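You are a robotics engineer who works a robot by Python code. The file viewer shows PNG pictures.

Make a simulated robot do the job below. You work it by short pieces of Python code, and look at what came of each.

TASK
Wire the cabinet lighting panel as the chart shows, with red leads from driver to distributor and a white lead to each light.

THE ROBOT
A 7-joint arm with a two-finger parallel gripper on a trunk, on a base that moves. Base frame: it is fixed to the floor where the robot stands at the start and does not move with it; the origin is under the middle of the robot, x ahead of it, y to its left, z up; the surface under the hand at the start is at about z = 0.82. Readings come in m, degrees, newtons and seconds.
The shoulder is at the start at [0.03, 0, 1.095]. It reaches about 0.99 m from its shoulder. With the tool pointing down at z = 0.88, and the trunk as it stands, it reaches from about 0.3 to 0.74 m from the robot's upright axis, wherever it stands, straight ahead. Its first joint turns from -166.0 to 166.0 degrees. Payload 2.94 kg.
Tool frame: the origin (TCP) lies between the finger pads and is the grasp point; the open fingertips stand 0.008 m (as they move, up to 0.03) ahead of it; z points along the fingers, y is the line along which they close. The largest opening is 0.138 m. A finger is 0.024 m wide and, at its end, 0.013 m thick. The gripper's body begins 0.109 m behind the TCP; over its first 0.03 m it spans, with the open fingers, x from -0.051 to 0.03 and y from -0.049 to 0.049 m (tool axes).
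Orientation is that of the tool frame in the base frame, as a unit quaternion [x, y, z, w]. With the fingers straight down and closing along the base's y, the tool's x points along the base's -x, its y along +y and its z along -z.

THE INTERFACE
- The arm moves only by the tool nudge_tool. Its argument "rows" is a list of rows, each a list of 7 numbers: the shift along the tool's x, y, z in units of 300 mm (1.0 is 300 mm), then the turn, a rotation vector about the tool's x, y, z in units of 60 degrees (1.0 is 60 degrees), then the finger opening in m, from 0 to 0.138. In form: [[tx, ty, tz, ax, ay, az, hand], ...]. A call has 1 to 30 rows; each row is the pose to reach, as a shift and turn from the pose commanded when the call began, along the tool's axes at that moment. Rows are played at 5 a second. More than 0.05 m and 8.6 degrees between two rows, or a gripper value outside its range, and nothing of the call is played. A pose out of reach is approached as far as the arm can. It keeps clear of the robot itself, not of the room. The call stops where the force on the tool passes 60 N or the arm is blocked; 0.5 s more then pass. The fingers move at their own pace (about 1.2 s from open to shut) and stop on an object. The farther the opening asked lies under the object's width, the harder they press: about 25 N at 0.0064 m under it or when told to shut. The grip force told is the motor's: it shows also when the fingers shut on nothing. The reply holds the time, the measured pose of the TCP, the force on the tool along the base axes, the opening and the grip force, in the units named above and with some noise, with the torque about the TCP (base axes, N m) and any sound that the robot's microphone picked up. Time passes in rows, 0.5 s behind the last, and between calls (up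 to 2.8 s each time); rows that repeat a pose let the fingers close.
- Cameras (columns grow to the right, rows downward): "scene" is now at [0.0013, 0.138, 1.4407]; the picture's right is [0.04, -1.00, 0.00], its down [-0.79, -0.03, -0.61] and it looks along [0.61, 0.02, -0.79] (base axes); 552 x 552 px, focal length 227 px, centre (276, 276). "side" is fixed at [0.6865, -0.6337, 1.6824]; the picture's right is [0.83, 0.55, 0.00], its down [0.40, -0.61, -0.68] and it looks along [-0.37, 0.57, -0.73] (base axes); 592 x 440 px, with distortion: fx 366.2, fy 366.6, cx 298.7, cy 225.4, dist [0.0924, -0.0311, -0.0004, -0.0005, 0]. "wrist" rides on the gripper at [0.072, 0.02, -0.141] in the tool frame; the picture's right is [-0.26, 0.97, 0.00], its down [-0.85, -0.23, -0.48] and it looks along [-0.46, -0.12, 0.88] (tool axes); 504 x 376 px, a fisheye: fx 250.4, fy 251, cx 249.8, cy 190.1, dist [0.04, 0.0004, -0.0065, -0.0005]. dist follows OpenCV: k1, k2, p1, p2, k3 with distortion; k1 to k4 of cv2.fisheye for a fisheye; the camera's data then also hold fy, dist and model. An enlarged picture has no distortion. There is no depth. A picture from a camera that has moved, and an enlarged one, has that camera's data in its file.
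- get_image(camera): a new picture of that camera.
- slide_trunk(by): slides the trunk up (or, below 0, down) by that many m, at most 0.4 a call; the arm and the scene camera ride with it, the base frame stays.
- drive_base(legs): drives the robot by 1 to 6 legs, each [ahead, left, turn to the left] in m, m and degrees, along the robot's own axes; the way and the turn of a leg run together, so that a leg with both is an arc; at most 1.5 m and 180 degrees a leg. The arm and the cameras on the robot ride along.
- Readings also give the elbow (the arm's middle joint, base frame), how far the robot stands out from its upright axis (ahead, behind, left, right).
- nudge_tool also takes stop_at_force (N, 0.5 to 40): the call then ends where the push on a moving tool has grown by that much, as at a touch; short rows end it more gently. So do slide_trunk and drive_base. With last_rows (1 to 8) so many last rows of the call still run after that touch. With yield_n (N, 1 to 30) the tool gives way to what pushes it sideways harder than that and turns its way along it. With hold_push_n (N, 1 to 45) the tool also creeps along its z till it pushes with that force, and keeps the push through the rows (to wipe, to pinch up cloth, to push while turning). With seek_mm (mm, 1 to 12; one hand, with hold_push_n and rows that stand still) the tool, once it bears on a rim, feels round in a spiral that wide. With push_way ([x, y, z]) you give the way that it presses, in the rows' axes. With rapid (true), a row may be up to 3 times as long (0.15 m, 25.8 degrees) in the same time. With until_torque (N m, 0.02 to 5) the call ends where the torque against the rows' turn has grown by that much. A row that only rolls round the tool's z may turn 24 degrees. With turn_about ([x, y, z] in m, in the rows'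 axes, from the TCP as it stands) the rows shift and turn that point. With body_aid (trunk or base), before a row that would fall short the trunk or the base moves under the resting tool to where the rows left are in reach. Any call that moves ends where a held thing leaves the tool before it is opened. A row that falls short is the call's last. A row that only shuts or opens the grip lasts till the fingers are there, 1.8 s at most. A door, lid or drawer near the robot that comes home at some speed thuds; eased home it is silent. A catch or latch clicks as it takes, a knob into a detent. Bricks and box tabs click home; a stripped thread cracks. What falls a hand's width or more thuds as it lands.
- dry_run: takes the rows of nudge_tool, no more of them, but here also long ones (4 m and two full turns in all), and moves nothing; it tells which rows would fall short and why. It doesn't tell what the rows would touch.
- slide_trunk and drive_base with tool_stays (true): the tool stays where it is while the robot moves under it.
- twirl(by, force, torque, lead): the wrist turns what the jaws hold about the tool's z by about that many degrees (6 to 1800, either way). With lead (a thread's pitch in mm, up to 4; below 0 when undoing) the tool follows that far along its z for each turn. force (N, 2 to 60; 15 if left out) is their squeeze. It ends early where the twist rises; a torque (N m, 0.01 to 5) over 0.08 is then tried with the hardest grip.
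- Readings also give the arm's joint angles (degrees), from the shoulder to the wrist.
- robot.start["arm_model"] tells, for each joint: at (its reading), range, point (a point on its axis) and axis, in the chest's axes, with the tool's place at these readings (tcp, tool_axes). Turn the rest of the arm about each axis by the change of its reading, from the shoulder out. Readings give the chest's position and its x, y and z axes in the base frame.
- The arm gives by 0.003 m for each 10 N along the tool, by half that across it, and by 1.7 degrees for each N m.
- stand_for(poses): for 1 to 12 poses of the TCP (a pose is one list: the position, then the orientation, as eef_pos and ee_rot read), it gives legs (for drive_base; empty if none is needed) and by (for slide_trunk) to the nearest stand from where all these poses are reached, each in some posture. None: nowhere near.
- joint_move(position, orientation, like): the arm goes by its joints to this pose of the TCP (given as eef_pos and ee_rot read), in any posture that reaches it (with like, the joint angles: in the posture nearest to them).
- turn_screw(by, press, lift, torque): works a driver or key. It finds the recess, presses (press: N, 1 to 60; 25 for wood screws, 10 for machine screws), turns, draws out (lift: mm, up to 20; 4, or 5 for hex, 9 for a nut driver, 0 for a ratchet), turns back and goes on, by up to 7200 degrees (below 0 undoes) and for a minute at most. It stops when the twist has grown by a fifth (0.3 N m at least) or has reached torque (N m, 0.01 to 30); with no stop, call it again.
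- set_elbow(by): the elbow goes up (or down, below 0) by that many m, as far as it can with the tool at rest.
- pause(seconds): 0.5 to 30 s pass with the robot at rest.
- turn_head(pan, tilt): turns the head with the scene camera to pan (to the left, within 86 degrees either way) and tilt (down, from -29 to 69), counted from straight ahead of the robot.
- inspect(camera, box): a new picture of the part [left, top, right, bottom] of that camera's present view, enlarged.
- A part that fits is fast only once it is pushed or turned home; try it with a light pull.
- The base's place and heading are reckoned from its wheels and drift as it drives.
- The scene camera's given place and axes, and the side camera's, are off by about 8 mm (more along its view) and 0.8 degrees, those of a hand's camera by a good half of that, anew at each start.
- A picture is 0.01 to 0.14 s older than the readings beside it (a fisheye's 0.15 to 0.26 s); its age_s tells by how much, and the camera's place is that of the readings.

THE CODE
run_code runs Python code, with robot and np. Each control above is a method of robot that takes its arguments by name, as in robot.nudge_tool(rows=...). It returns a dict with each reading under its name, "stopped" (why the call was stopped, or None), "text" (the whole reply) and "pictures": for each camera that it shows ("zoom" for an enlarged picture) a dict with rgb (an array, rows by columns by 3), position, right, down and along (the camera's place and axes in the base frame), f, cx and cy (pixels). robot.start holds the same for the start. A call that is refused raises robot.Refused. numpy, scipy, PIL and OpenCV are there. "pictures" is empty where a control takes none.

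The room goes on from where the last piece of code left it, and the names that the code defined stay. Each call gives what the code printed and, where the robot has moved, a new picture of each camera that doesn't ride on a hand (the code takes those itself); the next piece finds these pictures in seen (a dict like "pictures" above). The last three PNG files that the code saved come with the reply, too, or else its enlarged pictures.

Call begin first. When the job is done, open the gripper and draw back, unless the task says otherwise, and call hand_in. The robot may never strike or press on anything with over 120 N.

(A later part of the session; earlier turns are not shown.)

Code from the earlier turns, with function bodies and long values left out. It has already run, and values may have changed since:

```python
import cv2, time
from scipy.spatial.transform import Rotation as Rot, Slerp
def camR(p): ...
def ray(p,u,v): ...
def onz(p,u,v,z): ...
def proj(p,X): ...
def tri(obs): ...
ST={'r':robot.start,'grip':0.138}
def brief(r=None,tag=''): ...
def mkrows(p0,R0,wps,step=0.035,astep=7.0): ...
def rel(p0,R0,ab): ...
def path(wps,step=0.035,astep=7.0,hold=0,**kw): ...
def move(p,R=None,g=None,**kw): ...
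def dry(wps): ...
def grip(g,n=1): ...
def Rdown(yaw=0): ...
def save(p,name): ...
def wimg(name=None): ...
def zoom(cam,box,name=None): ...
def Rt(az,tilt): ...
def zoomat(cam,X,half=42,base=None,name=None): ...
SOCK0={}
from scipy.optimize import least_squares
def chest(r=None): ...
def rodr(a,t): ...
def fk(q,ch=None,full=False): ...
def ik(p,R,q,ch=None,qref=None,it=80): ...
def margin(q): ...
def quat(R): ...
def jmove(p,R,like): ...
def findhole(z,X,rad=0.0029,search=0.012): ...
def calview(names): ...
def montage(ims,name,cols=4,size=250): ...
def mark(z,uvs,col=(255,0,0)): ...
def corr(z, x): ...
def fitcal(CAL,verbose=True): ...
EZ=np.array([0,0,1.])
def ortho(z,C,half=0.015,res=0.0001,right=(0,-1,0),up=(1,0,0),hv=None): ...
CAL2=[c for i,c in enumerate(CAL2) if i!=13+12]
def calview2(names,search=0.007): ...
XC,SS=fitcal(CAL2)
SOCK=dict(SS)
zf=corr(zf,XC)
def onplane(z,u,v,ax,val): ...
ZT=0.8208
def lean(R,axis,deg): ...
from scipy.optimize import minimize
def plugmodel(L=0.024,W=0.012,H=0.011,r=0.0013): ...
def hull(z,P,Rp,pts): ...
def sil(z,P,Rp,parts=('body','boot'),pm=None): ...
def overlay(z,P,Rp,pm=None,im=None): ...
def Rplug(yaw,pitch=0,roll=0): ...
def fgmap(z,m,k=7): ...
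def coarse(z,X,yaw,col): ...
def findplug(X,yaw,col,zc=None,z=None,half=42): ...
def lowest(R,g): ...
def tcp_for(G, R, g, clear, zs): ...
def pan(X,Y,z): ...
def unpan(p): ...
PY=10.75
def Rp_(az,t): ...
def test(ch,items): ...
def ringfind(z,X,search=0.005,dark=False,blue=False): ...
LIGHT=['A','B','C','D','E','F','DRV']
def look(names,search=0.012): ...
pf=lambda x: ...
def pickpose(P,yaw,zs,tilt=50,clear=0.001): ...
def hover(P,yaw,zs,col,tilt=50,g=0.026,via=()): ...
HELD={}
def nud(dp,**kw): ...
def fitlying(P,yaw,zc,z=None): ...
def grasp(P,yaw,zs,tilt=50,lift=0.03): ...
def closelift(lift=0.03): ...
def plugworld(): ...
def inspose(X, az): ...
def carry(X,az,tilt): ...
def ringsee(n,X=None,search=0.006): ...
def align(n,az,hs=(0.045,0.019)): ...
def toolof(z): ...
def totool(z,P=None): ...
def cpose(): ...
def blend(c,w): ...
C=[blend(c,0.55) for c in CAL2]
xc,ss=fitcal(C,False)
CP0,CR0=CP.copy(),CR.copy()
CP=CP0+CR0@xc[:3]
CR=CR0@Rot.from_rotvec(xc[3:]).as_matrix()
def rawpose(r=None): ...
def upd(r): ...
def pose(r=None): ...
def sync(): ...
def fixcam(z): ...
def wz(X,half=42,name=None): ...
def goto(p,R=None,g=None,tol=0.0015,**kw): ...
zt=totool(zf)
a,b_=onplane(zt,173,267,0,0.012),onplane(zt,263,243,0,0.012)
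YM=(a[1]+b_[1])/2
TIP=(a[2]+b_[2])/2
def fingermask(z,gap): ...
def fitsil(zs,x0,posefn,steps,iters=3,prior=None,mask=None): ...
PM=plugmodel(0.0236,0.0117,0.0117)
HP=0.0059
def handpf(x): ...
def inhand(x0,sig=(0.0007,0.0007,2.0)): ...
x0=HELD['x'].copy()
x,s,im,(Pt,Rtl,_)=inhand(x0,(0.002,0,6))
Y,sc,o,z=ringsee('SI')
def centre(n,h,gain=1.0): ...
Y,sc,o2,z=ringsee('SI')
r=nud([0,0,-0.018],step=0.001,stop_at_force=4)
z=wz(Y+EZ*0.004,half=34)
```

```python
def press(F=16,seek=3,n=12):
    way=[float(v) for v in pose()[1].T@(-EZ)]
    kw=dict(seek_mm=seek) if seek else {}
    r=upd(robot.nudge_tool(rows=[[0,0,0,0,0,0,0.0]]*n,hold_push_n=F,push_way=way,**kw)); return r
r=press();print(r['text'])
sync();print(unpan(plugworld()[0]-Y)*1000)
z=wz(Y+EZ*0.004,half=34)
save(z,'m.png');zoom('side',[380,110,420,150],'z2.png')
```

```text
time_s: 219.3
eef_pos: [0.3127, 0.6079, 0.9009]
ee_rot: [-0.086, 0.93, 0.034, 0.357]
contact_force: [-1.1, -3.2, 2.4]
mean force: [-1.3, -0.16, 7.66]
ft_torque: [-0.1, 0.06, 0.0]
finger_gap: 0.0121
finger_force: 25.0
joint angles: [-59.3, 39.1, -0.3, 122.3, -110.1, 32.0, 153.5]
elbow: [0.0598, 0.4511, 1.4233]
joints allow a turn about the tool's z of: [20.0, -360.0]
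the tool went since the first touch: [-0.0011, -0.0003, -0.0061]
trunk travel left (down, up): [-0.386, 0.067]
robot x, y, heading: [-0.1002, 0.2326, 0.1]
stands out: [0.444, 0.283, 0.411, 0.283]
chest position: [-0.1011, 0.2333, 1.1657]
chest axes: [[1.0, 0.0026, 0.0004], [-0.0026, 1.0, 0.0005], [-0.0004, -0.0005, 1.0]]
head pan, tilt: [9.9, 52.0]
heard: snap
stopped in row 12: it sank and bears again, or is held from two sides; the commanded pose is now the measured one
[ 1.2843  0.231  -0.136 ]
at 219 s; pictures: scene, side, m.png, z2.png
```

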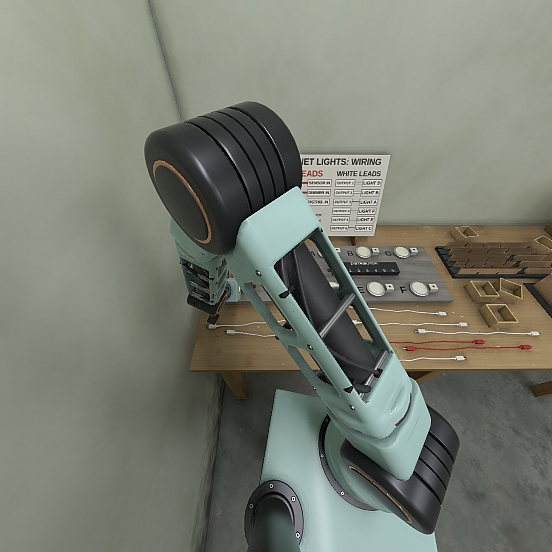

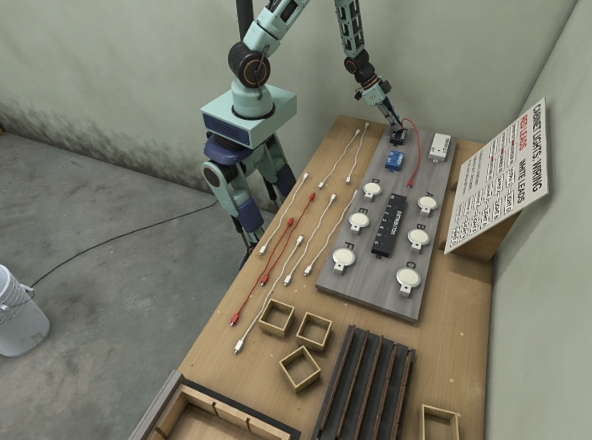

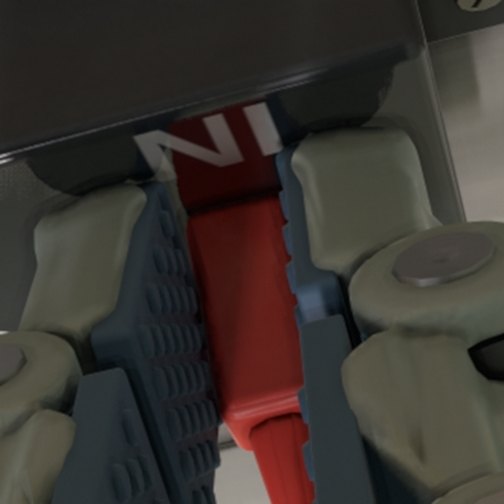

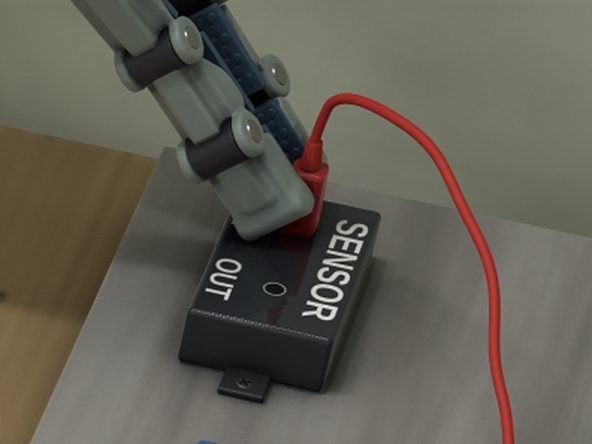

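```python
def release(g=0.024,back=0.035,up=0.04):
    grip(g,2); p,R=pose()
    r=path([(p-R[:,2]*back+EZ*0.004,R)],step=0.008,stop_at_force=8)
    if r['stopped']: brief(); return r
    return path([(p-R[:,2]*back+EZ*up,R)],step=0.02)
release();brief()
wz(SOCK['SI']+EZ*0.01,name='z1.png');zoom('side',[360,105,460,205],'z2.png')
```

```text
t 223.3 p [0.2914 0.6034 0.966 ] F [-0.6, 0.1, 0.0] gap 0.0239 gf 0.1 q [-60.8, 27.8, 0.7, 126.0, -95.7, 31.5, 138.9]
at 223 s; pictures: scene, side, z1.png, z2.png
```

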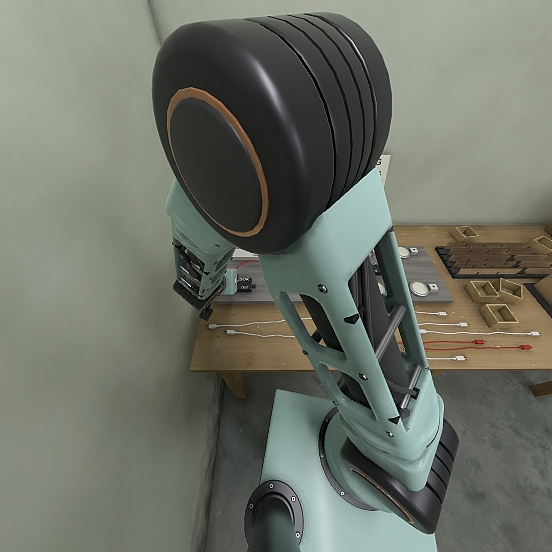

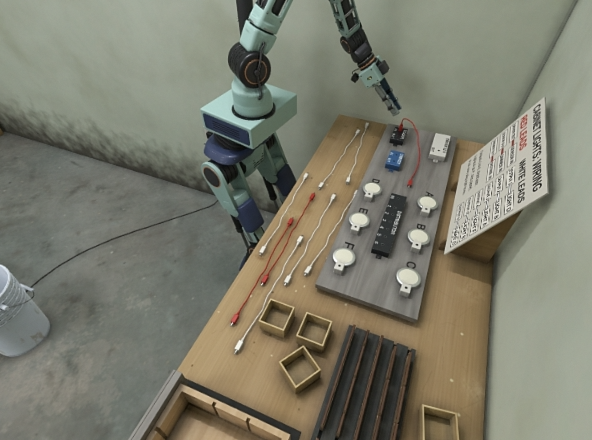

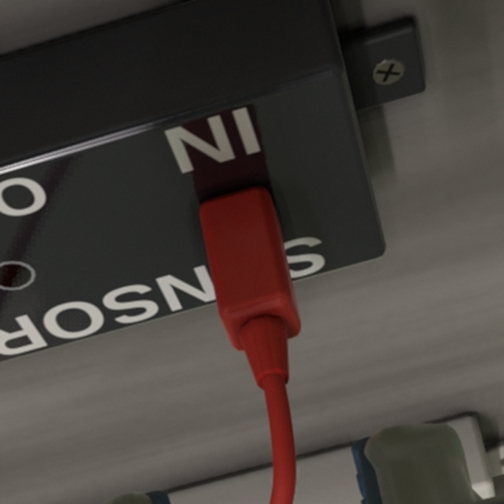

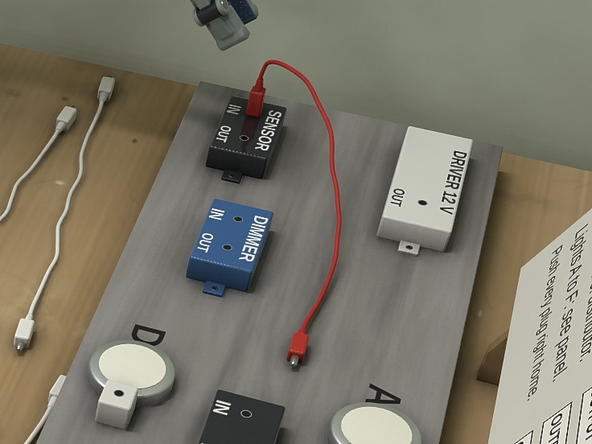

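```python
XS=np.zeros(6)
def sz(X,half=45,name=None):
    b=corr(robot.get_image(camera='side')['pictures']['side'],XS); return corr(zoomat('side',X,half=half,base=b,name=name),XS)
ob=[]
for n in ['SO','DRV','DI','DO','IN','1','3','6','A','B','C','D','E','F']:
    z=sz(SOCK[n]); Y,sc,im=ringfind(z,SOCK[n],0.014,dark=n not in LIGHT); print(n,round(sc,2),((Y-SOCK[n])*1000).round(1)[:2],end='; ')
    if sc>0.75: ob.append((z,proj(z,Y)[0],SOCK[n]))
def res(x): return np.r_[np.concatenate([proj(corr(z,x),X)[0]-uv for z,uv,X in ob]),x[:3]/0.01,x[3:]/0.015]
s=least_squares(res,np.zeros(6),loss='soft_l1',x_scale=0.01);XS=s.x;print('\n',XS,s.fun.round(1))
def sideplug(uvguess,yaw,zs,col):
    b=corr(robot.get_image(camera='side')['pictures']['side'],XS); X=onz(b,*uvguess,zs+HP)
    z=sz(X); P,yw,s,im,_=findplug(X,yaw+PY,col,z=z); print('side: plug',unpan(P),round(yw-PY,1),round(s,2)); return P,yw,im
ZP=0.8515
P,yaw,im=sideplug((410,185),260,ZP,'red');save(im,'m.png')
```

```text
SO 0.49 [-2.1  5.7]; DRV 0.99 [-5.9 14.3]; DI 0.92 [-5.8 14.2]; DO 0.93 [-5.5 13.9]; IN 0.95 [-4.5  9.8]; 1 0.95 [-3.9  9.3]; 3 0.96 [-3.5  8.9]; 6 0.96 [-3.2  7.9]; A 0.99 [-3.2  9.7]; B 0.99 [-2.5  8. ]; C 0.99 [-2.9  7.4]; D 0.99 [-4.5  9.7]; E 0.99 [-3.9  8.4]; F 0.99 [-2.8  7.1]; 
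 [-0.0038 -0.0036 -0.0018 -0.0092  0.0026  0.0007] [ 1.4  0.  -0.4  0.4 -0.8  0.8  1.  -0.1  0.2 -0.4 -0.2 -0.   0.1  0.  -0.9 -0.5 -1.1 -0.7  0.4  1.3  0.3 -0.6  0.4  0.2 -0.2 -0.  -0.4 -0.4 -0.2
 -0.6  0.2  0. ]
side: plug [0.5389 0.2565 0.8574] -89.8 0.77
at 223 s; pictures: m.png
```

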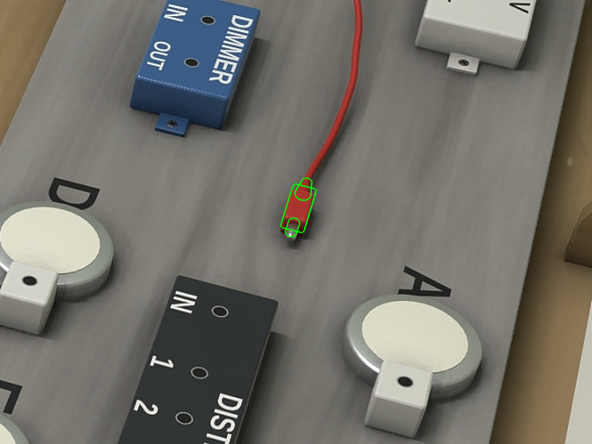

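```python
U0=-0.0195
p,R=pickpose(P,yaw,ZP)
via=[(pan(0.45,0.47,1.03),Rp_(185,-15),0.026),(pan(0.50,0.36,1.02),Rp_(225,20),0.026),(p+[0,0,0.09],R,0.026)]
print(dry([v[:2] for v in via]+[(p,R)]))
P,yaw,im=hover(P,yaw,ZP,'red',via=via);save(im,'m.png')
```

```text
every row is in reach
plug [0.5414 0.2549 0.8574] -88.6 0.88
 t 228.7 p [0.473  0.3999 0.9107] F [0.5, 0.9, -0.9] gap 0.0255 gf 0.0 q [-25.2, 66.1, 20.6, 66.9, -61.0, 88.2, -37.3]
at 229 s; pictures: scene, side, m.png
```

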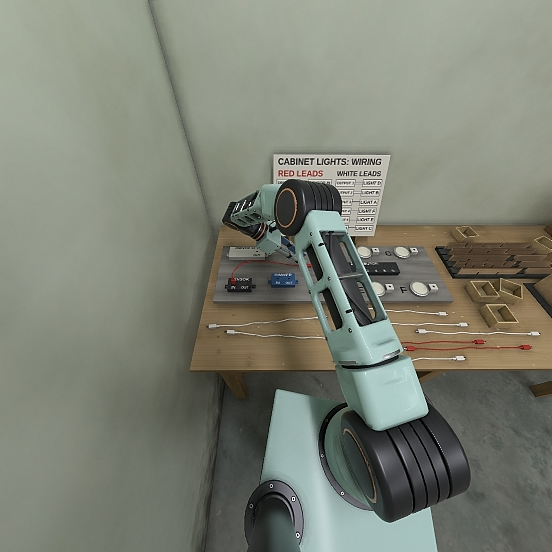

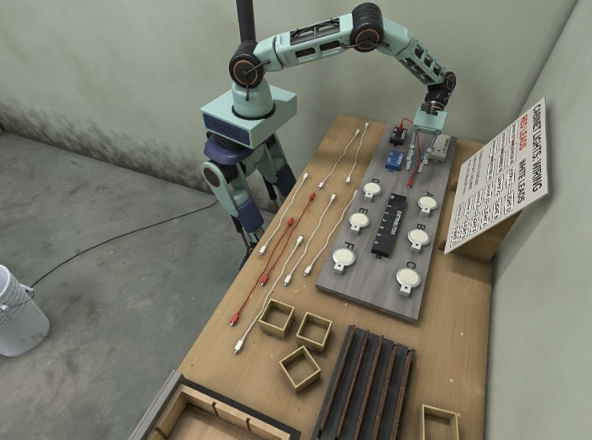

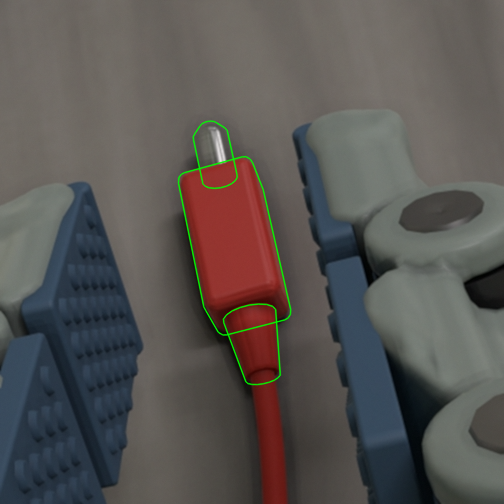

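```python
PM=plugmodel(0.0236,0.0117,0.0117); PM['pin'][PM['pin'][:,0]>0.001,0]-=0.0006
def grasp(P,yaw,zs,tilt=50):
    p,R=pickpose(P,yaw,zs,tilt)
    r=move(p+EZ*0.014,R,step=0.008,stop_at_force=8)
    if r['stopped']: brief(); raise RuntimeError('touched early')
    r=goto(p+EZ*0.005,R,step=0.004,stop_at_force=8)
    r=nud([0,0,-0.011],step=0.0012,stop_at_force=3.5); hit=r['stopped']
    sync(); zs2=pose()[0][2]+lowest(pose()[1],ST['grip'])
    print('touch at',round(zs2,4),'expected',zs)
    if not hit or abs(zs2-zs)>0.004: raise RuntimeError('odd touch')
    nud([0,0,0.0012],hold=1)
    for k in range(3):
        z=wz(P-Rplug(yaw)[:,0]*0.010); pp,RR=pose()
        zc=pp[2]+lowest(RR,ST['grip'])-0.0007+HP
        P,yaw,s,im=fitlying(P,yaw,zc,z); Pt=RR.T@(P-pp); d=Rplug(yaw)[:,0]; dt=RR.T@d
        u0=(pp+RR@np.array([-0.012,YM,TIP])-P)@d; lat=(RR.T@(P-d*0.016-pp))[1]-YM
        print('before closing: in tool',Pt,'u0',round(u0,4),'lat',round(lat,4),'dir',dt,round(s,2))
        if (abs(u0-U0)<0.0011 and abs(lat)<0.002) or k==2: break
        nud(d*(U0-u0)+RR[:,1]*lat,hold=1)
    HELD.update(x0=np.array([Pt[0],YM,Pt[2],np.degrees(np.arctan2(dt[0],dt[2])),0]))
    return im
def closelift(lift=0.03):
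    grip(0.0,2)
    nud([0,0,lift],step=0.008,hold=2)
    x,s,im,(Pt,Rtl,_)=inhand(HELD['x0']); print('in hand',x,round(s,2),'was',HELD['x0'],'gap',ST['r']['finger_gap'])
    print('finger corner behind front face by',round((Pt-np.array([0.012,YM,TIP]))@Rtl[:,0]*1000,1),'mm')
    HELD.update(x=x,P=Pt,R=Rtl); return im
i1=grasp(P,yaw,ZP);i2=closelift();montage([i1,i2],'m.png',2,400);brief()
w=[carry(pan(0.55,0.28,0.95),270,40),carry(pan(0.58,0.34,0.97),268,0),inspose(pan(0.598,0.40,0.95),262),inspose(SOCK['DRV']+EZ*0.05,262)]
print(dry(w))
```

```text
STOPPED stopped in row 9: the force on the tool changed by as much as was asked; the commanded pose now lies on the row's line, as far along as the tool got
touch at 0.8515 expected 0.8515
before closing: in tool [ 0.0059 -0.0007  0.0407] u0 -0.0217 lat -0.0006 dir [ 0.6428 -0.0011  0.7661] 0.9
before closing: in tool [ 0.0051 -0.0006  0.0398] u0 -0.0204 lat -0.0006 dir [0.642  0.0007 0.7667] 0.89
in hand [ 0.0025  0.0006  0.0389 40.1351 -0.2785] 0.4 was [ 0.0051 -0.0001  0.0398 39.9375  0.    ] gap 0.012
finger corner behind front face by 2.7 mm
 t 236.8 p [0.478  0.3816 0.9096] F [-0.1, 0.5, -0.6] gap 0.012 gf 19.2 q [-23.9, 64.6, 19.4, 70.3, -61.6, 85.4, -37.5] 
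every row is in reach
at 237 s; pictures: scene, side, m.png
```

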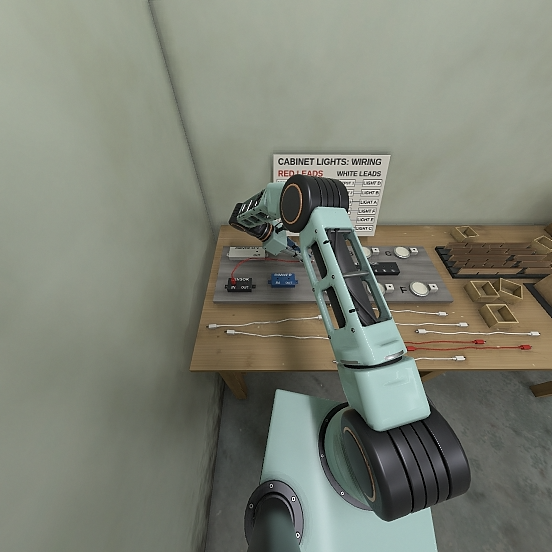

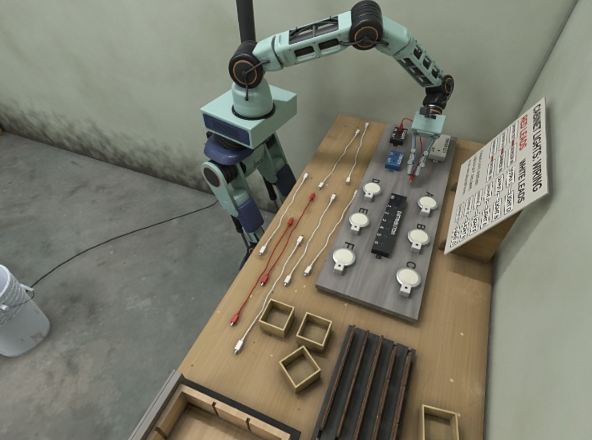

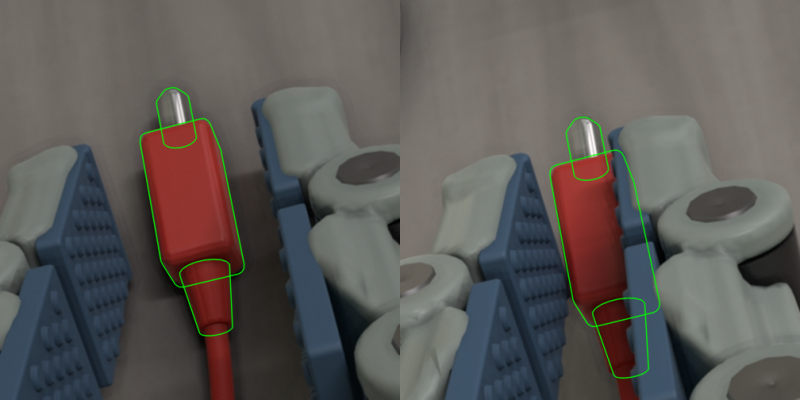

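```python
grip(0.0,4);brief()
x,s,im,(Pt,Rtl,_)=inhand(HELD['x'],(0.002,0,6));print(x,s)
montage([im,zoom('wrist',[210,140,290,200])['rgb']],'m.png',2,504)
z=sz(plugworld()[0],half=16,name='z1.png')
```

```text
t 237.8 p [0.4779 0.3817 0.9096] F [0.5, 0.6, 0.5] gap 0.012 gf 24.9 q [-23.9, 64.6, 19.3, 70.3, -61.6, 85.3, -37.5] 
[ 0.0023  0.0007  0.0391 41.131  -0.331 ] 0.4069086962628776
at 238 s; pictures: scene, side, m.png, z1.png
```

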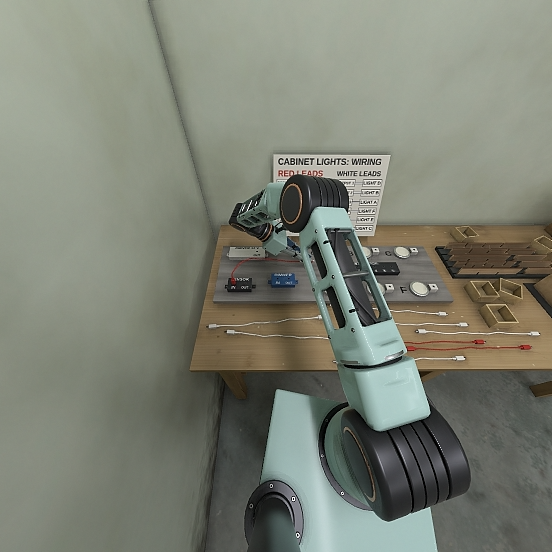

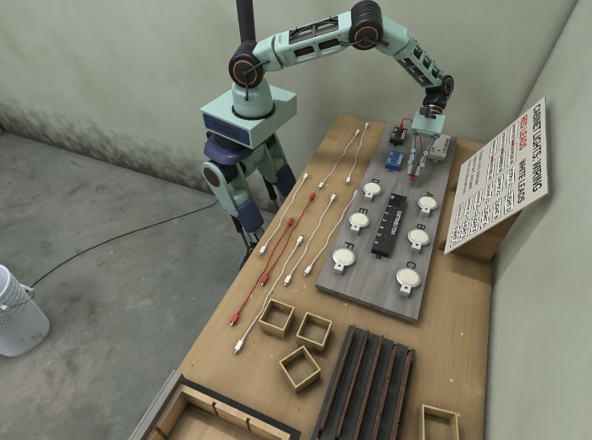

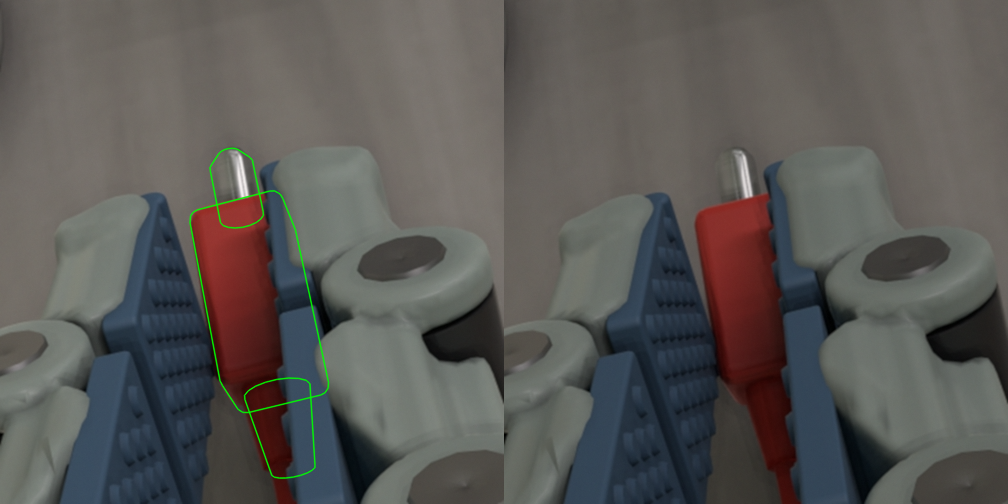

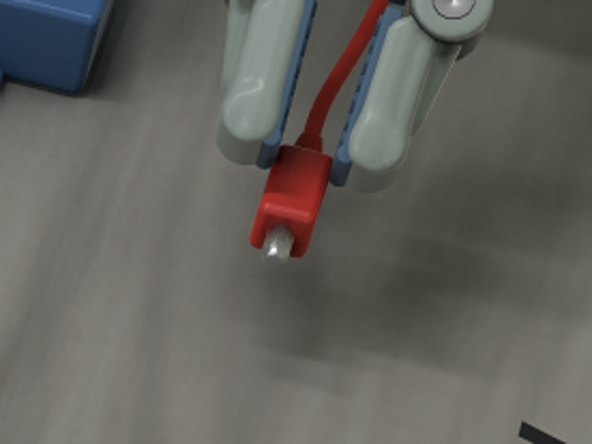

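```python
r=nud([0,0,-0.034],step=0.002,stop_at_force=3.5);sync();print('corner z',pose()[0][2]+lowest(pose()[1],0.012))
grip(0.026,3);brief()
nud([0,0,0.025],step=0.01,hold=1)
P,yaw,im=hover(P,yaw,ZP,'red')
def closelift(lift=0.03):
    for k in range(4):
        r=grip(0.0,4); print('closed: gap',r['finger_gap'],'force',r['finger_force'],'F',r['contact_force'])
        if r['finger_gap']<0.0128 and r['finger_force']>22: break
        if r['finger_gap']>=0.0128: nud([0,0,0.0008],hold=1)
    else: raise RuntimeError('grip odd')
    if r['finger_gap']<0.0108: raise RuntimeError('grip too narrow')
    nud([0,0,lift],step=0.006,hold=2)
    x,s,im,(Pt,Rtl,_)=inhand(HELD['x0']); print('in hand',x,round(s,2),'was',HELD['x0'],'gap',ST['r']['finger_gap'],ST['r']['finger_force'])
    print('finger corner behind front face by',round((Pt-np.array([0.012,YM,TIP]))@Rtl[:,0]*1000,1),'mm')
    HELD.update(x=x,P=Pt,R=Rtl); return im
i1=grasp(P,yaw,ZP);i2=closelift();z=sz(plugworld()[0],half=16)
montage([i1,i2,overlay(z,*plugworld())],'m.png',3,400);brief()
```

```text
STOPPED stopped in row 16: the force on the tool changed by as much as was asked; the commanded pose now lies on the row's line, as far along as the tool got
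corner z 0.8573441970402409
 t 242.4 p [0.477  0.3817 0.8836] F [0.0, 0.4, 0.2] gap 0.0261 gf 0.0 q [-24.4, 67.5, 18.5, 68.9, -62.0, 84.0, -36.5] 
plug [0.5417 0.2524 0.8574] -90.1 0.89
 t 244.1 p [0.4738 0.3985 0.9104] F [0.5, 0.2, 0.3] gap 0.0261 gf 0.1 q [-25.8, 65.3, 19.0, 68.1, -60.5, 86.6, -37.9] 
STOPPED stopped in row 9: the force on the tool changed by as much as was asked; the commanded pose now lies on the row's line, as far along as the tool got
touch at 0.852 expected 0.8515
before closing: in tool [0.0046 0.0004 0.0392] u0 -0.0198 lat 0.0004 dir [0.6418 0.0057 0.7668] 0.9
closed: gap 0.012 force 25.0 F [-0.3, -0.9, -0.6]
in hand [ 0.0042  0.0003  0.0391 39.9888 -0.1168] 0.49 was [ 0.0046 -0.0001  0.0392 39.9291  0.    ] gap 0.012 24.4
finger corner behind front face by 4.0 mm
 t 252.6 p [0.4788 0.381  0.9086] F [0.3, 0.0, -0.1] gap 0.012 gf 24.4 q [-24.7, 65.2, 17.8, 68.6, -59.9, 85.6, -38.2]
at 253 s; pictures: scene, side, m.png
```

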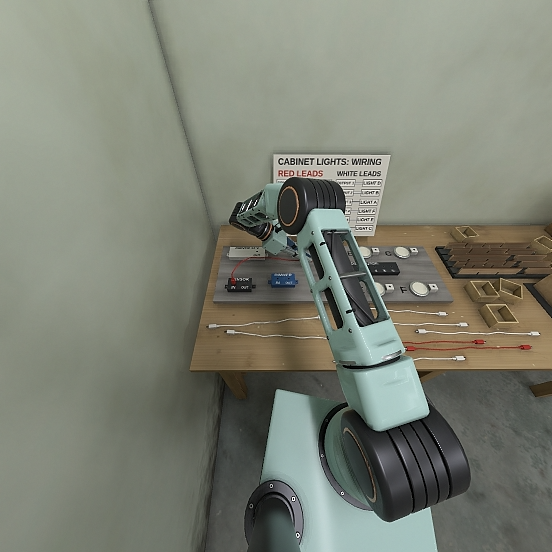

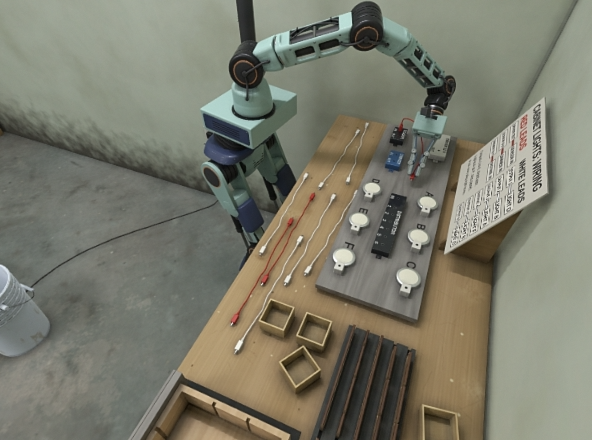

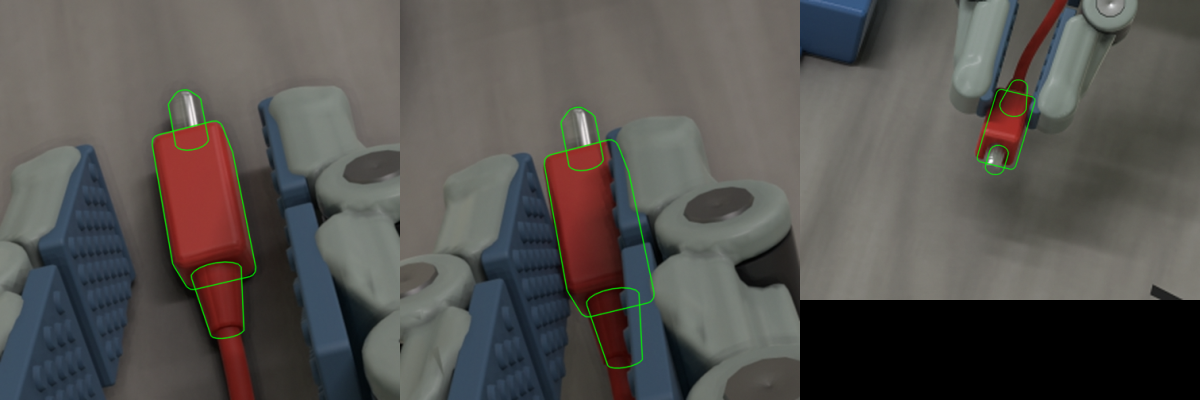

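```python
w=[carry(pan(0.55,0.28,0.95),270,40),carry(pan(0.575,0.34,0.97),266,0),inspose(pan(0.595,0.40,0.95),260),inspose(SOCK['DRV']+EZ*0.045,260)]
print(dry(w))
path(w,step=0.015,astep=4);brief()
def refit():
    x,s,im,(Pt,Rtl,_)=inhand(HELD['x']); print('in hand',x,round(s,2),'was',HELD['x']); HELD.update(x=x,P=Pt,R=Rtl); return im
i0=refit()
Y,sc,o,z=ringsee('DRV');print(sc,unpan(Y-SOCK['DRV'])*1000,unpan(plugworld()[0]-Y)*1000)
montage([i0,o,sz(pan(0.55,0.45,0.9),60)['rgb']],'m.png',3,400)
```

```text
every row is in reach
 t 260.0 p [0.4996 0.5489 0.9486] F [0.4, -0.7, -0.6] gap 0.012 gf 25.2 q [17.5, 65.9, 55.1, 79.6, -14.3, 41.2, -70.8] 
in hand [ 0.004   0.0002  0.0391 40.5294  0.1831] 0.46 was [ 0.0042  0.0003  0.0391 39.9888 -0.1168]
0.9936354160308838 [-0.5708  0.2102  0.    ] [-1.3722  1.7412 44.7757]
at 260 s; pictures: scene, side, m.png
```

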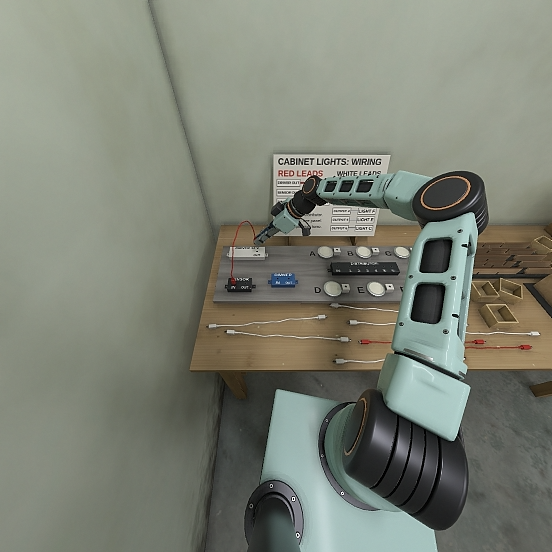

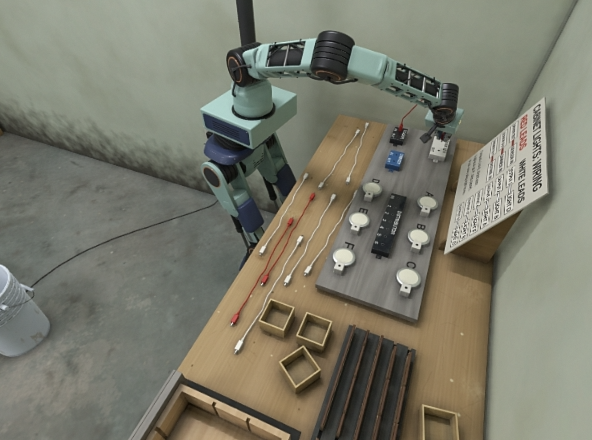

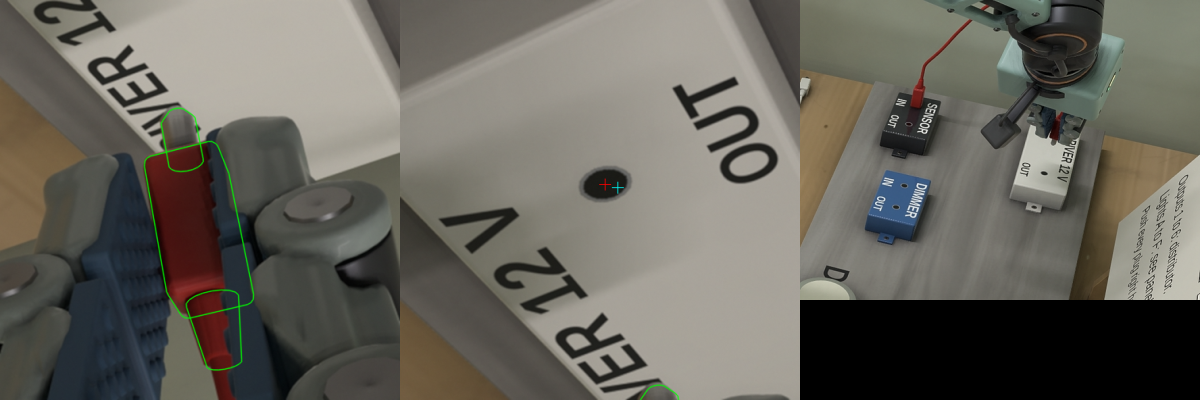

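```python
def insert(n,az,F=16):
    Y,sc,o,z=ringsee(n)
    if sc<0.7: Y=SOCK[n]
    r=goto(*inspose(Y+EZ*0.019,az),step=0.006,astep=3,stop_at_force=6)
    if r['stopped']: raise RuntimeError('touched early')
    for k in range(3):
        Y,sc,o,z=ringsee(n); P,Rw=plugworld(); e=Y-P
        print(' ring',round(sc,2),'plug-ring (panel mm)',(unpan(-e)*1000).round(1),'axis',unpan(Rw[:,0]).round(3))
        if sc<0.6: save(o,'m.png'); raise RuntimeError('ring not seen')
        if np.linalg.norm(e[:2])<0.0008 and k>0 or k==2: break
        nud(e+EZ*0.0155,step=0.003,hold=2,stop_at_force=6)
    r=nud([0,0,e[2]-0.001],step=0.001,stop_at_force=4); sync()
    print(' first bearing',(unpan(plugworld()[0]-Y)*1000).round(1),[l for l in r['text'].split('\n') if 'heard' in l])
    o2=wz(Y+EZ*0.004,half=34)['rgb']
    r=press(F); sync()
    print([l for l in r['text'].split('\n') if any(k in l for k in('heard','went','stopped','force:'))])
    print(' end',(unpan(plugworld()[0]-Y)*1000).round(1)); 
    o3=wz(Y+EZ*0.004,half=34)['rgb']
    return 'snap' in r['text'],[o,o2,o3]
ok,ims=insert('DRV',260)
if ok:
    release(); ims.append(wz(SOCK['DRV']+EZ*0.01)['rgb'])
montage(ims,'m.png',4,300);brief()
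```

```text
ring 0.97 plug-ring (panel mm) [-0.9 -0.4 20.7] axis [ 0.004 -0.004 -1.   ]
 ring 0.96 plug-ring (panel mm) [ 0.5  1.8 13.3] axis [ 0.004 -0.005 -1.   ]
 ring 0.97 plug-ring (panel mm) [-0.8 -2.1 16.2] axis [ 0.003 -0.005 -1.   ]
STOPPED stopped in row 13: the force on the tool changed by as much as was asked; the commanded pose now lies on the row's line, as far along as the tool got
 first bearing [-1.8 -3.   6.9] []
['contact_force: [-3.0, 0.1, 1.8]', 'mean force: [-0.79, -1.31, 7.46]', 'finger_force: 24.6', 'the tool went since the first touch: [0.0, 0.0018, -0.0064]', 'heard: snap', 'stopped in row 12: it sank and bears again, or is held from two sides; the commanded pose is now the measured one']
 end [-1.  -0.4  0.3]
 t 281.7 p [0.5032 0.5231 0.9681] F [-0.5, -0.9, 0.3] gap 0.024 gf 0.1 q [21.8, 64.4, 56.9, 81.6, -12.7, 42.3, -72.9]
at 282 s; pictures: scene, side, m.png
```

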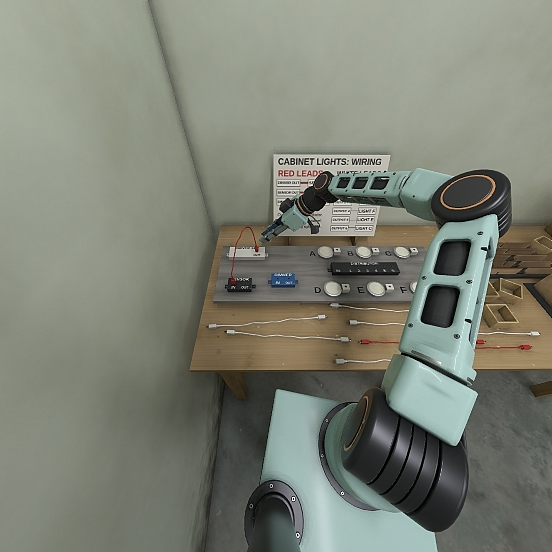

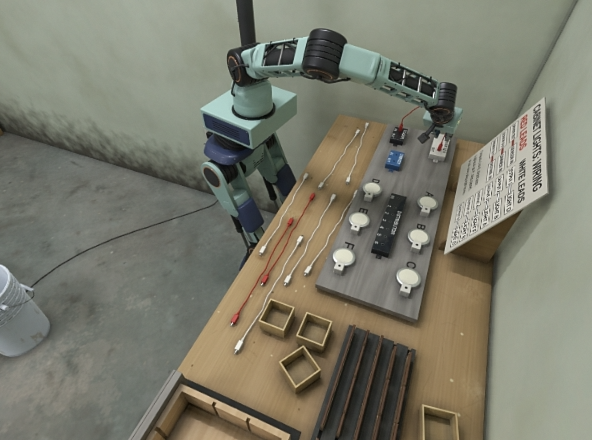

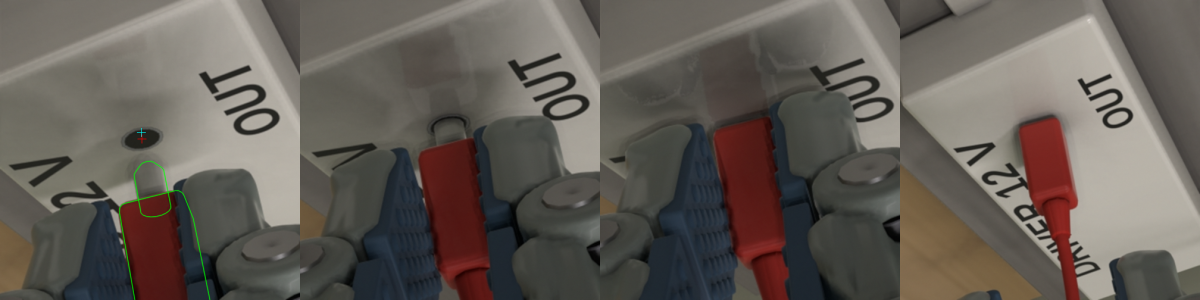

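```python
P,yaw,im0=sideplug((311,198),90,ZT,'red')
p,R=pickpose(P,yaw,ZT)
via=[(pan(0.55,0.38,1.06),Rp_(250,-25),0.026),(pan(0.42,0.25,1.06),Rp_(180,5),0.026),(pan(0.32,0.14,1.02),Rp_(115,25),0.026),(p+[0,0,0.09],R,0.026)]
print(dry([v[:2] for v in via]+[(p,R)]))
P,yaw,im=hover(P,yaw,ZT,'red',via=via);montage([im0,im],'m.png',2,400)
```

```text
side: plug [0.2469 0.1207 0.8267] 91.2 0.86
every row is in reach
plug [0.2487 0.1203 0.8267] 90.2 0.89
 t 289.4 p [0.2316 0.1185 0.8811] F [-1.5, -0.2, 0.1] gap 0.026 gf 0.1 q [48.5, 51.3, 6.7, 106.0, 23.5, 67.7, 17.9]
at 289 s; pictures: scene, side, m.png
```

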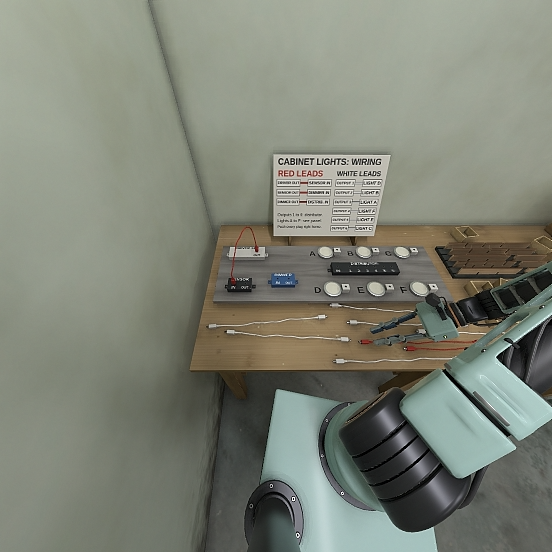

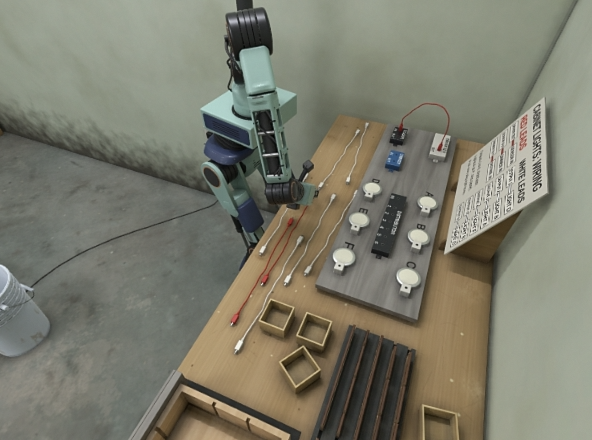

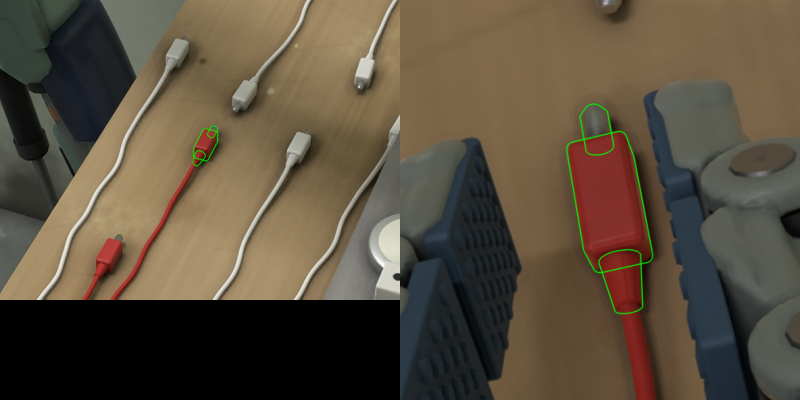

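```python
i1=grasp(P,yaw,ZT);i2=closelift()
w=[carry(pan(0.25,0.06,1.0),90,50),carry(pan(0.26,0.04,1.15),90,50),carry(pan(0.29,0.05,1.26),90,50),carry(pan(0.40,0.16,1.27),90,50),carry(pan(0.54,0.31,1.27),90,50)]
t=dry(w);print(t)
if 'every' in t:
    path(w,step=0.012);brief()
    upd(robot.pause(seconds=6))
montage([i1,i2],'m.png',2,300)
```

```text
STOPPED stopped in row 7: the force on the tool changed by as much as was asked; the commanded pose now lies on the row's line, as far along as the tool got
touch at 0.8226 expected 0.8208
before closing: in tool [ 0.0057 -0.0007  0.0405] u0 -0.0214 lat -0.0007 dir [0.6422 0.0027 0.7665] 0.92
before closing: in tool [ 0.0041 -0.0005  0.0386] u0 -0.0189 lat -0.0005 dir [0.6419 0.0022 0.7667] 0.9
closed: gap 0.0121 force 25.2 F [0.3, -0.2, 0.3]
in hand [ 0.0035  0.0002  0.0385 39.8349 -0.1339] 0.47 was [ 0.0041 -0.0001  0.0386 39.9372  0.    ] gap 0.0121 25.0
finger corner behind front face by 3.1 mm
every row is in reach
 t 314.3 p [0.4782 0.3739 1.2921] F [-0.3, -1.5, 0.3] gap 0.0121 gf 24.9 q [25.6, 40.4, 40.7, 54.4, 24.8, 94.5, 89.3]
at 321 s; pictures: scene, side, m.png
```

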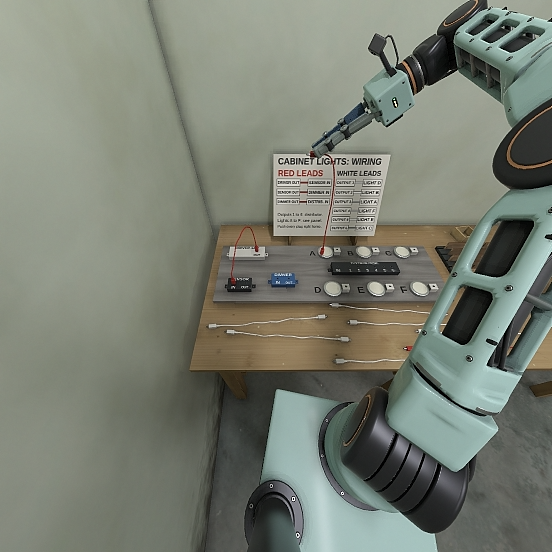

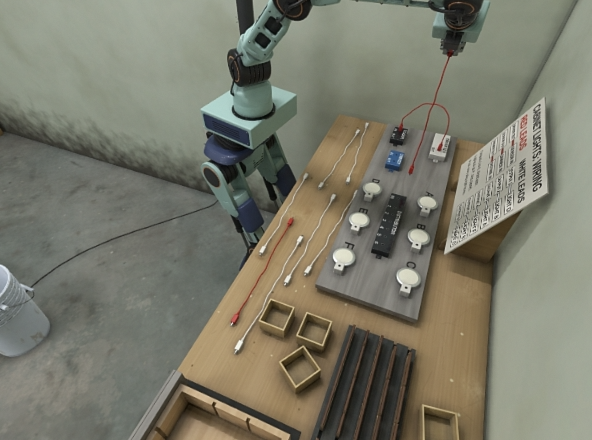

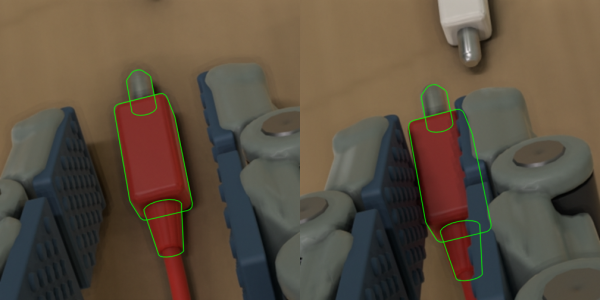

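```python
w=[carry(pan(0.545,0.315,1.21),90,50),carry(pan(0.545,0.36,1.17),90,50),carry(pan(0.53,0.43,1.09),90,45),carry(pan(0.48,0.47,1.03),100,35)]
t=dry(w);print(t)
path(w,step=0.008);brief()
sz(pan(0.52,0.35,0.9),60,name='z1.png')
```

```text
every row is in reach
 t 330.1 p [0.3929 0.5272 1.0607] F [0.1, -0.8, -0.1] gap 0.0121 gf 24.7 q [10.8, 39.4, 39.2, 89.6, 13.2, 58.2, 83.8]
at 330 s; pictures: scene, side, z1.png
```

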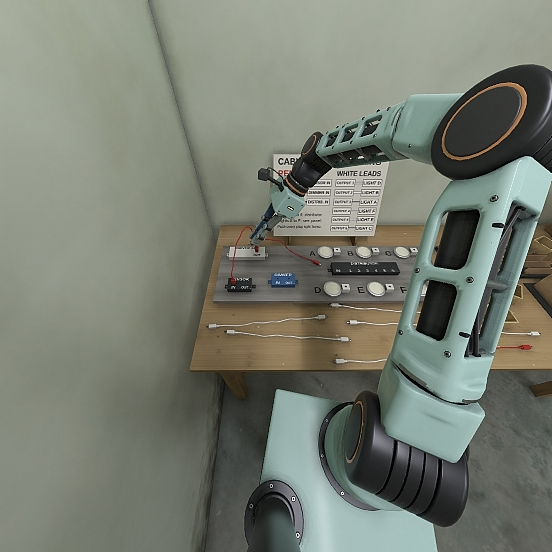

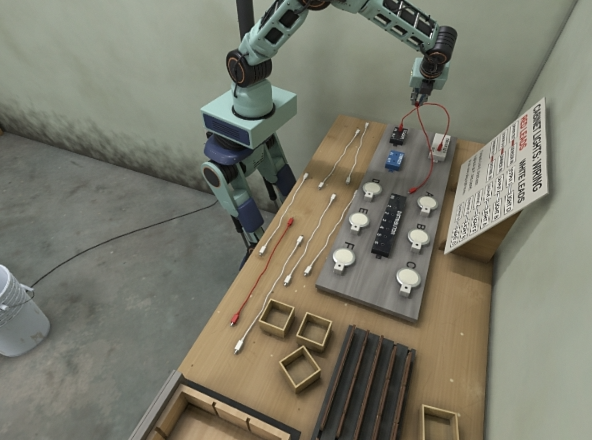

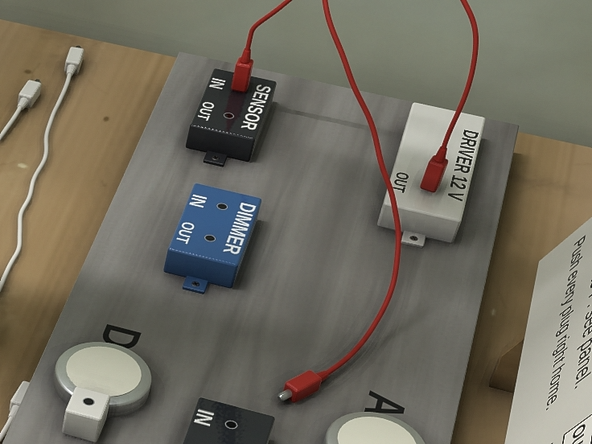

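```python
w=[carry(pan(0.445,0.48,1.0),135,10),carry(pan(0.435,0.495,0.97),175,-20),inspose(SOCK['SO']+EZ*0.045,197)]
t=dry(w);print(t)
path(w,step=0.012,astep=4);brief()
i0=refit()
Y,sc,o,z=ringsee('SO');print(sc,unpan(Y-SOCK['SO'])*1000,unpan(plugworld()[0]-Y)*1000)
montage([i0,o,sz(pan(0.50,0.40,0.9),60)['rgb']],'m.png',3,400)
```

```text
every row is in reach
 t 337.5 p [0.3228 0.5606 0.9484] F [-0.6, 0.6, 0.2] gap 0.0121 gf 24.4 q [-28.9, 27.5, 18.5, 133.2, -135.9, 25.5, 147.7] 
in hand [ 0.0037  0.0001  0.0385 39.9308 -0.0854] 0.46 was [ 0.0035  0.0002  0.0385 39.8349 -0.1339]
0.9653934240341187 [ 1.1193 -2.1464  0.    ] [-2.741  -0.0972 43.7364]
at 337 s; pictures: scene, side, m.png
```

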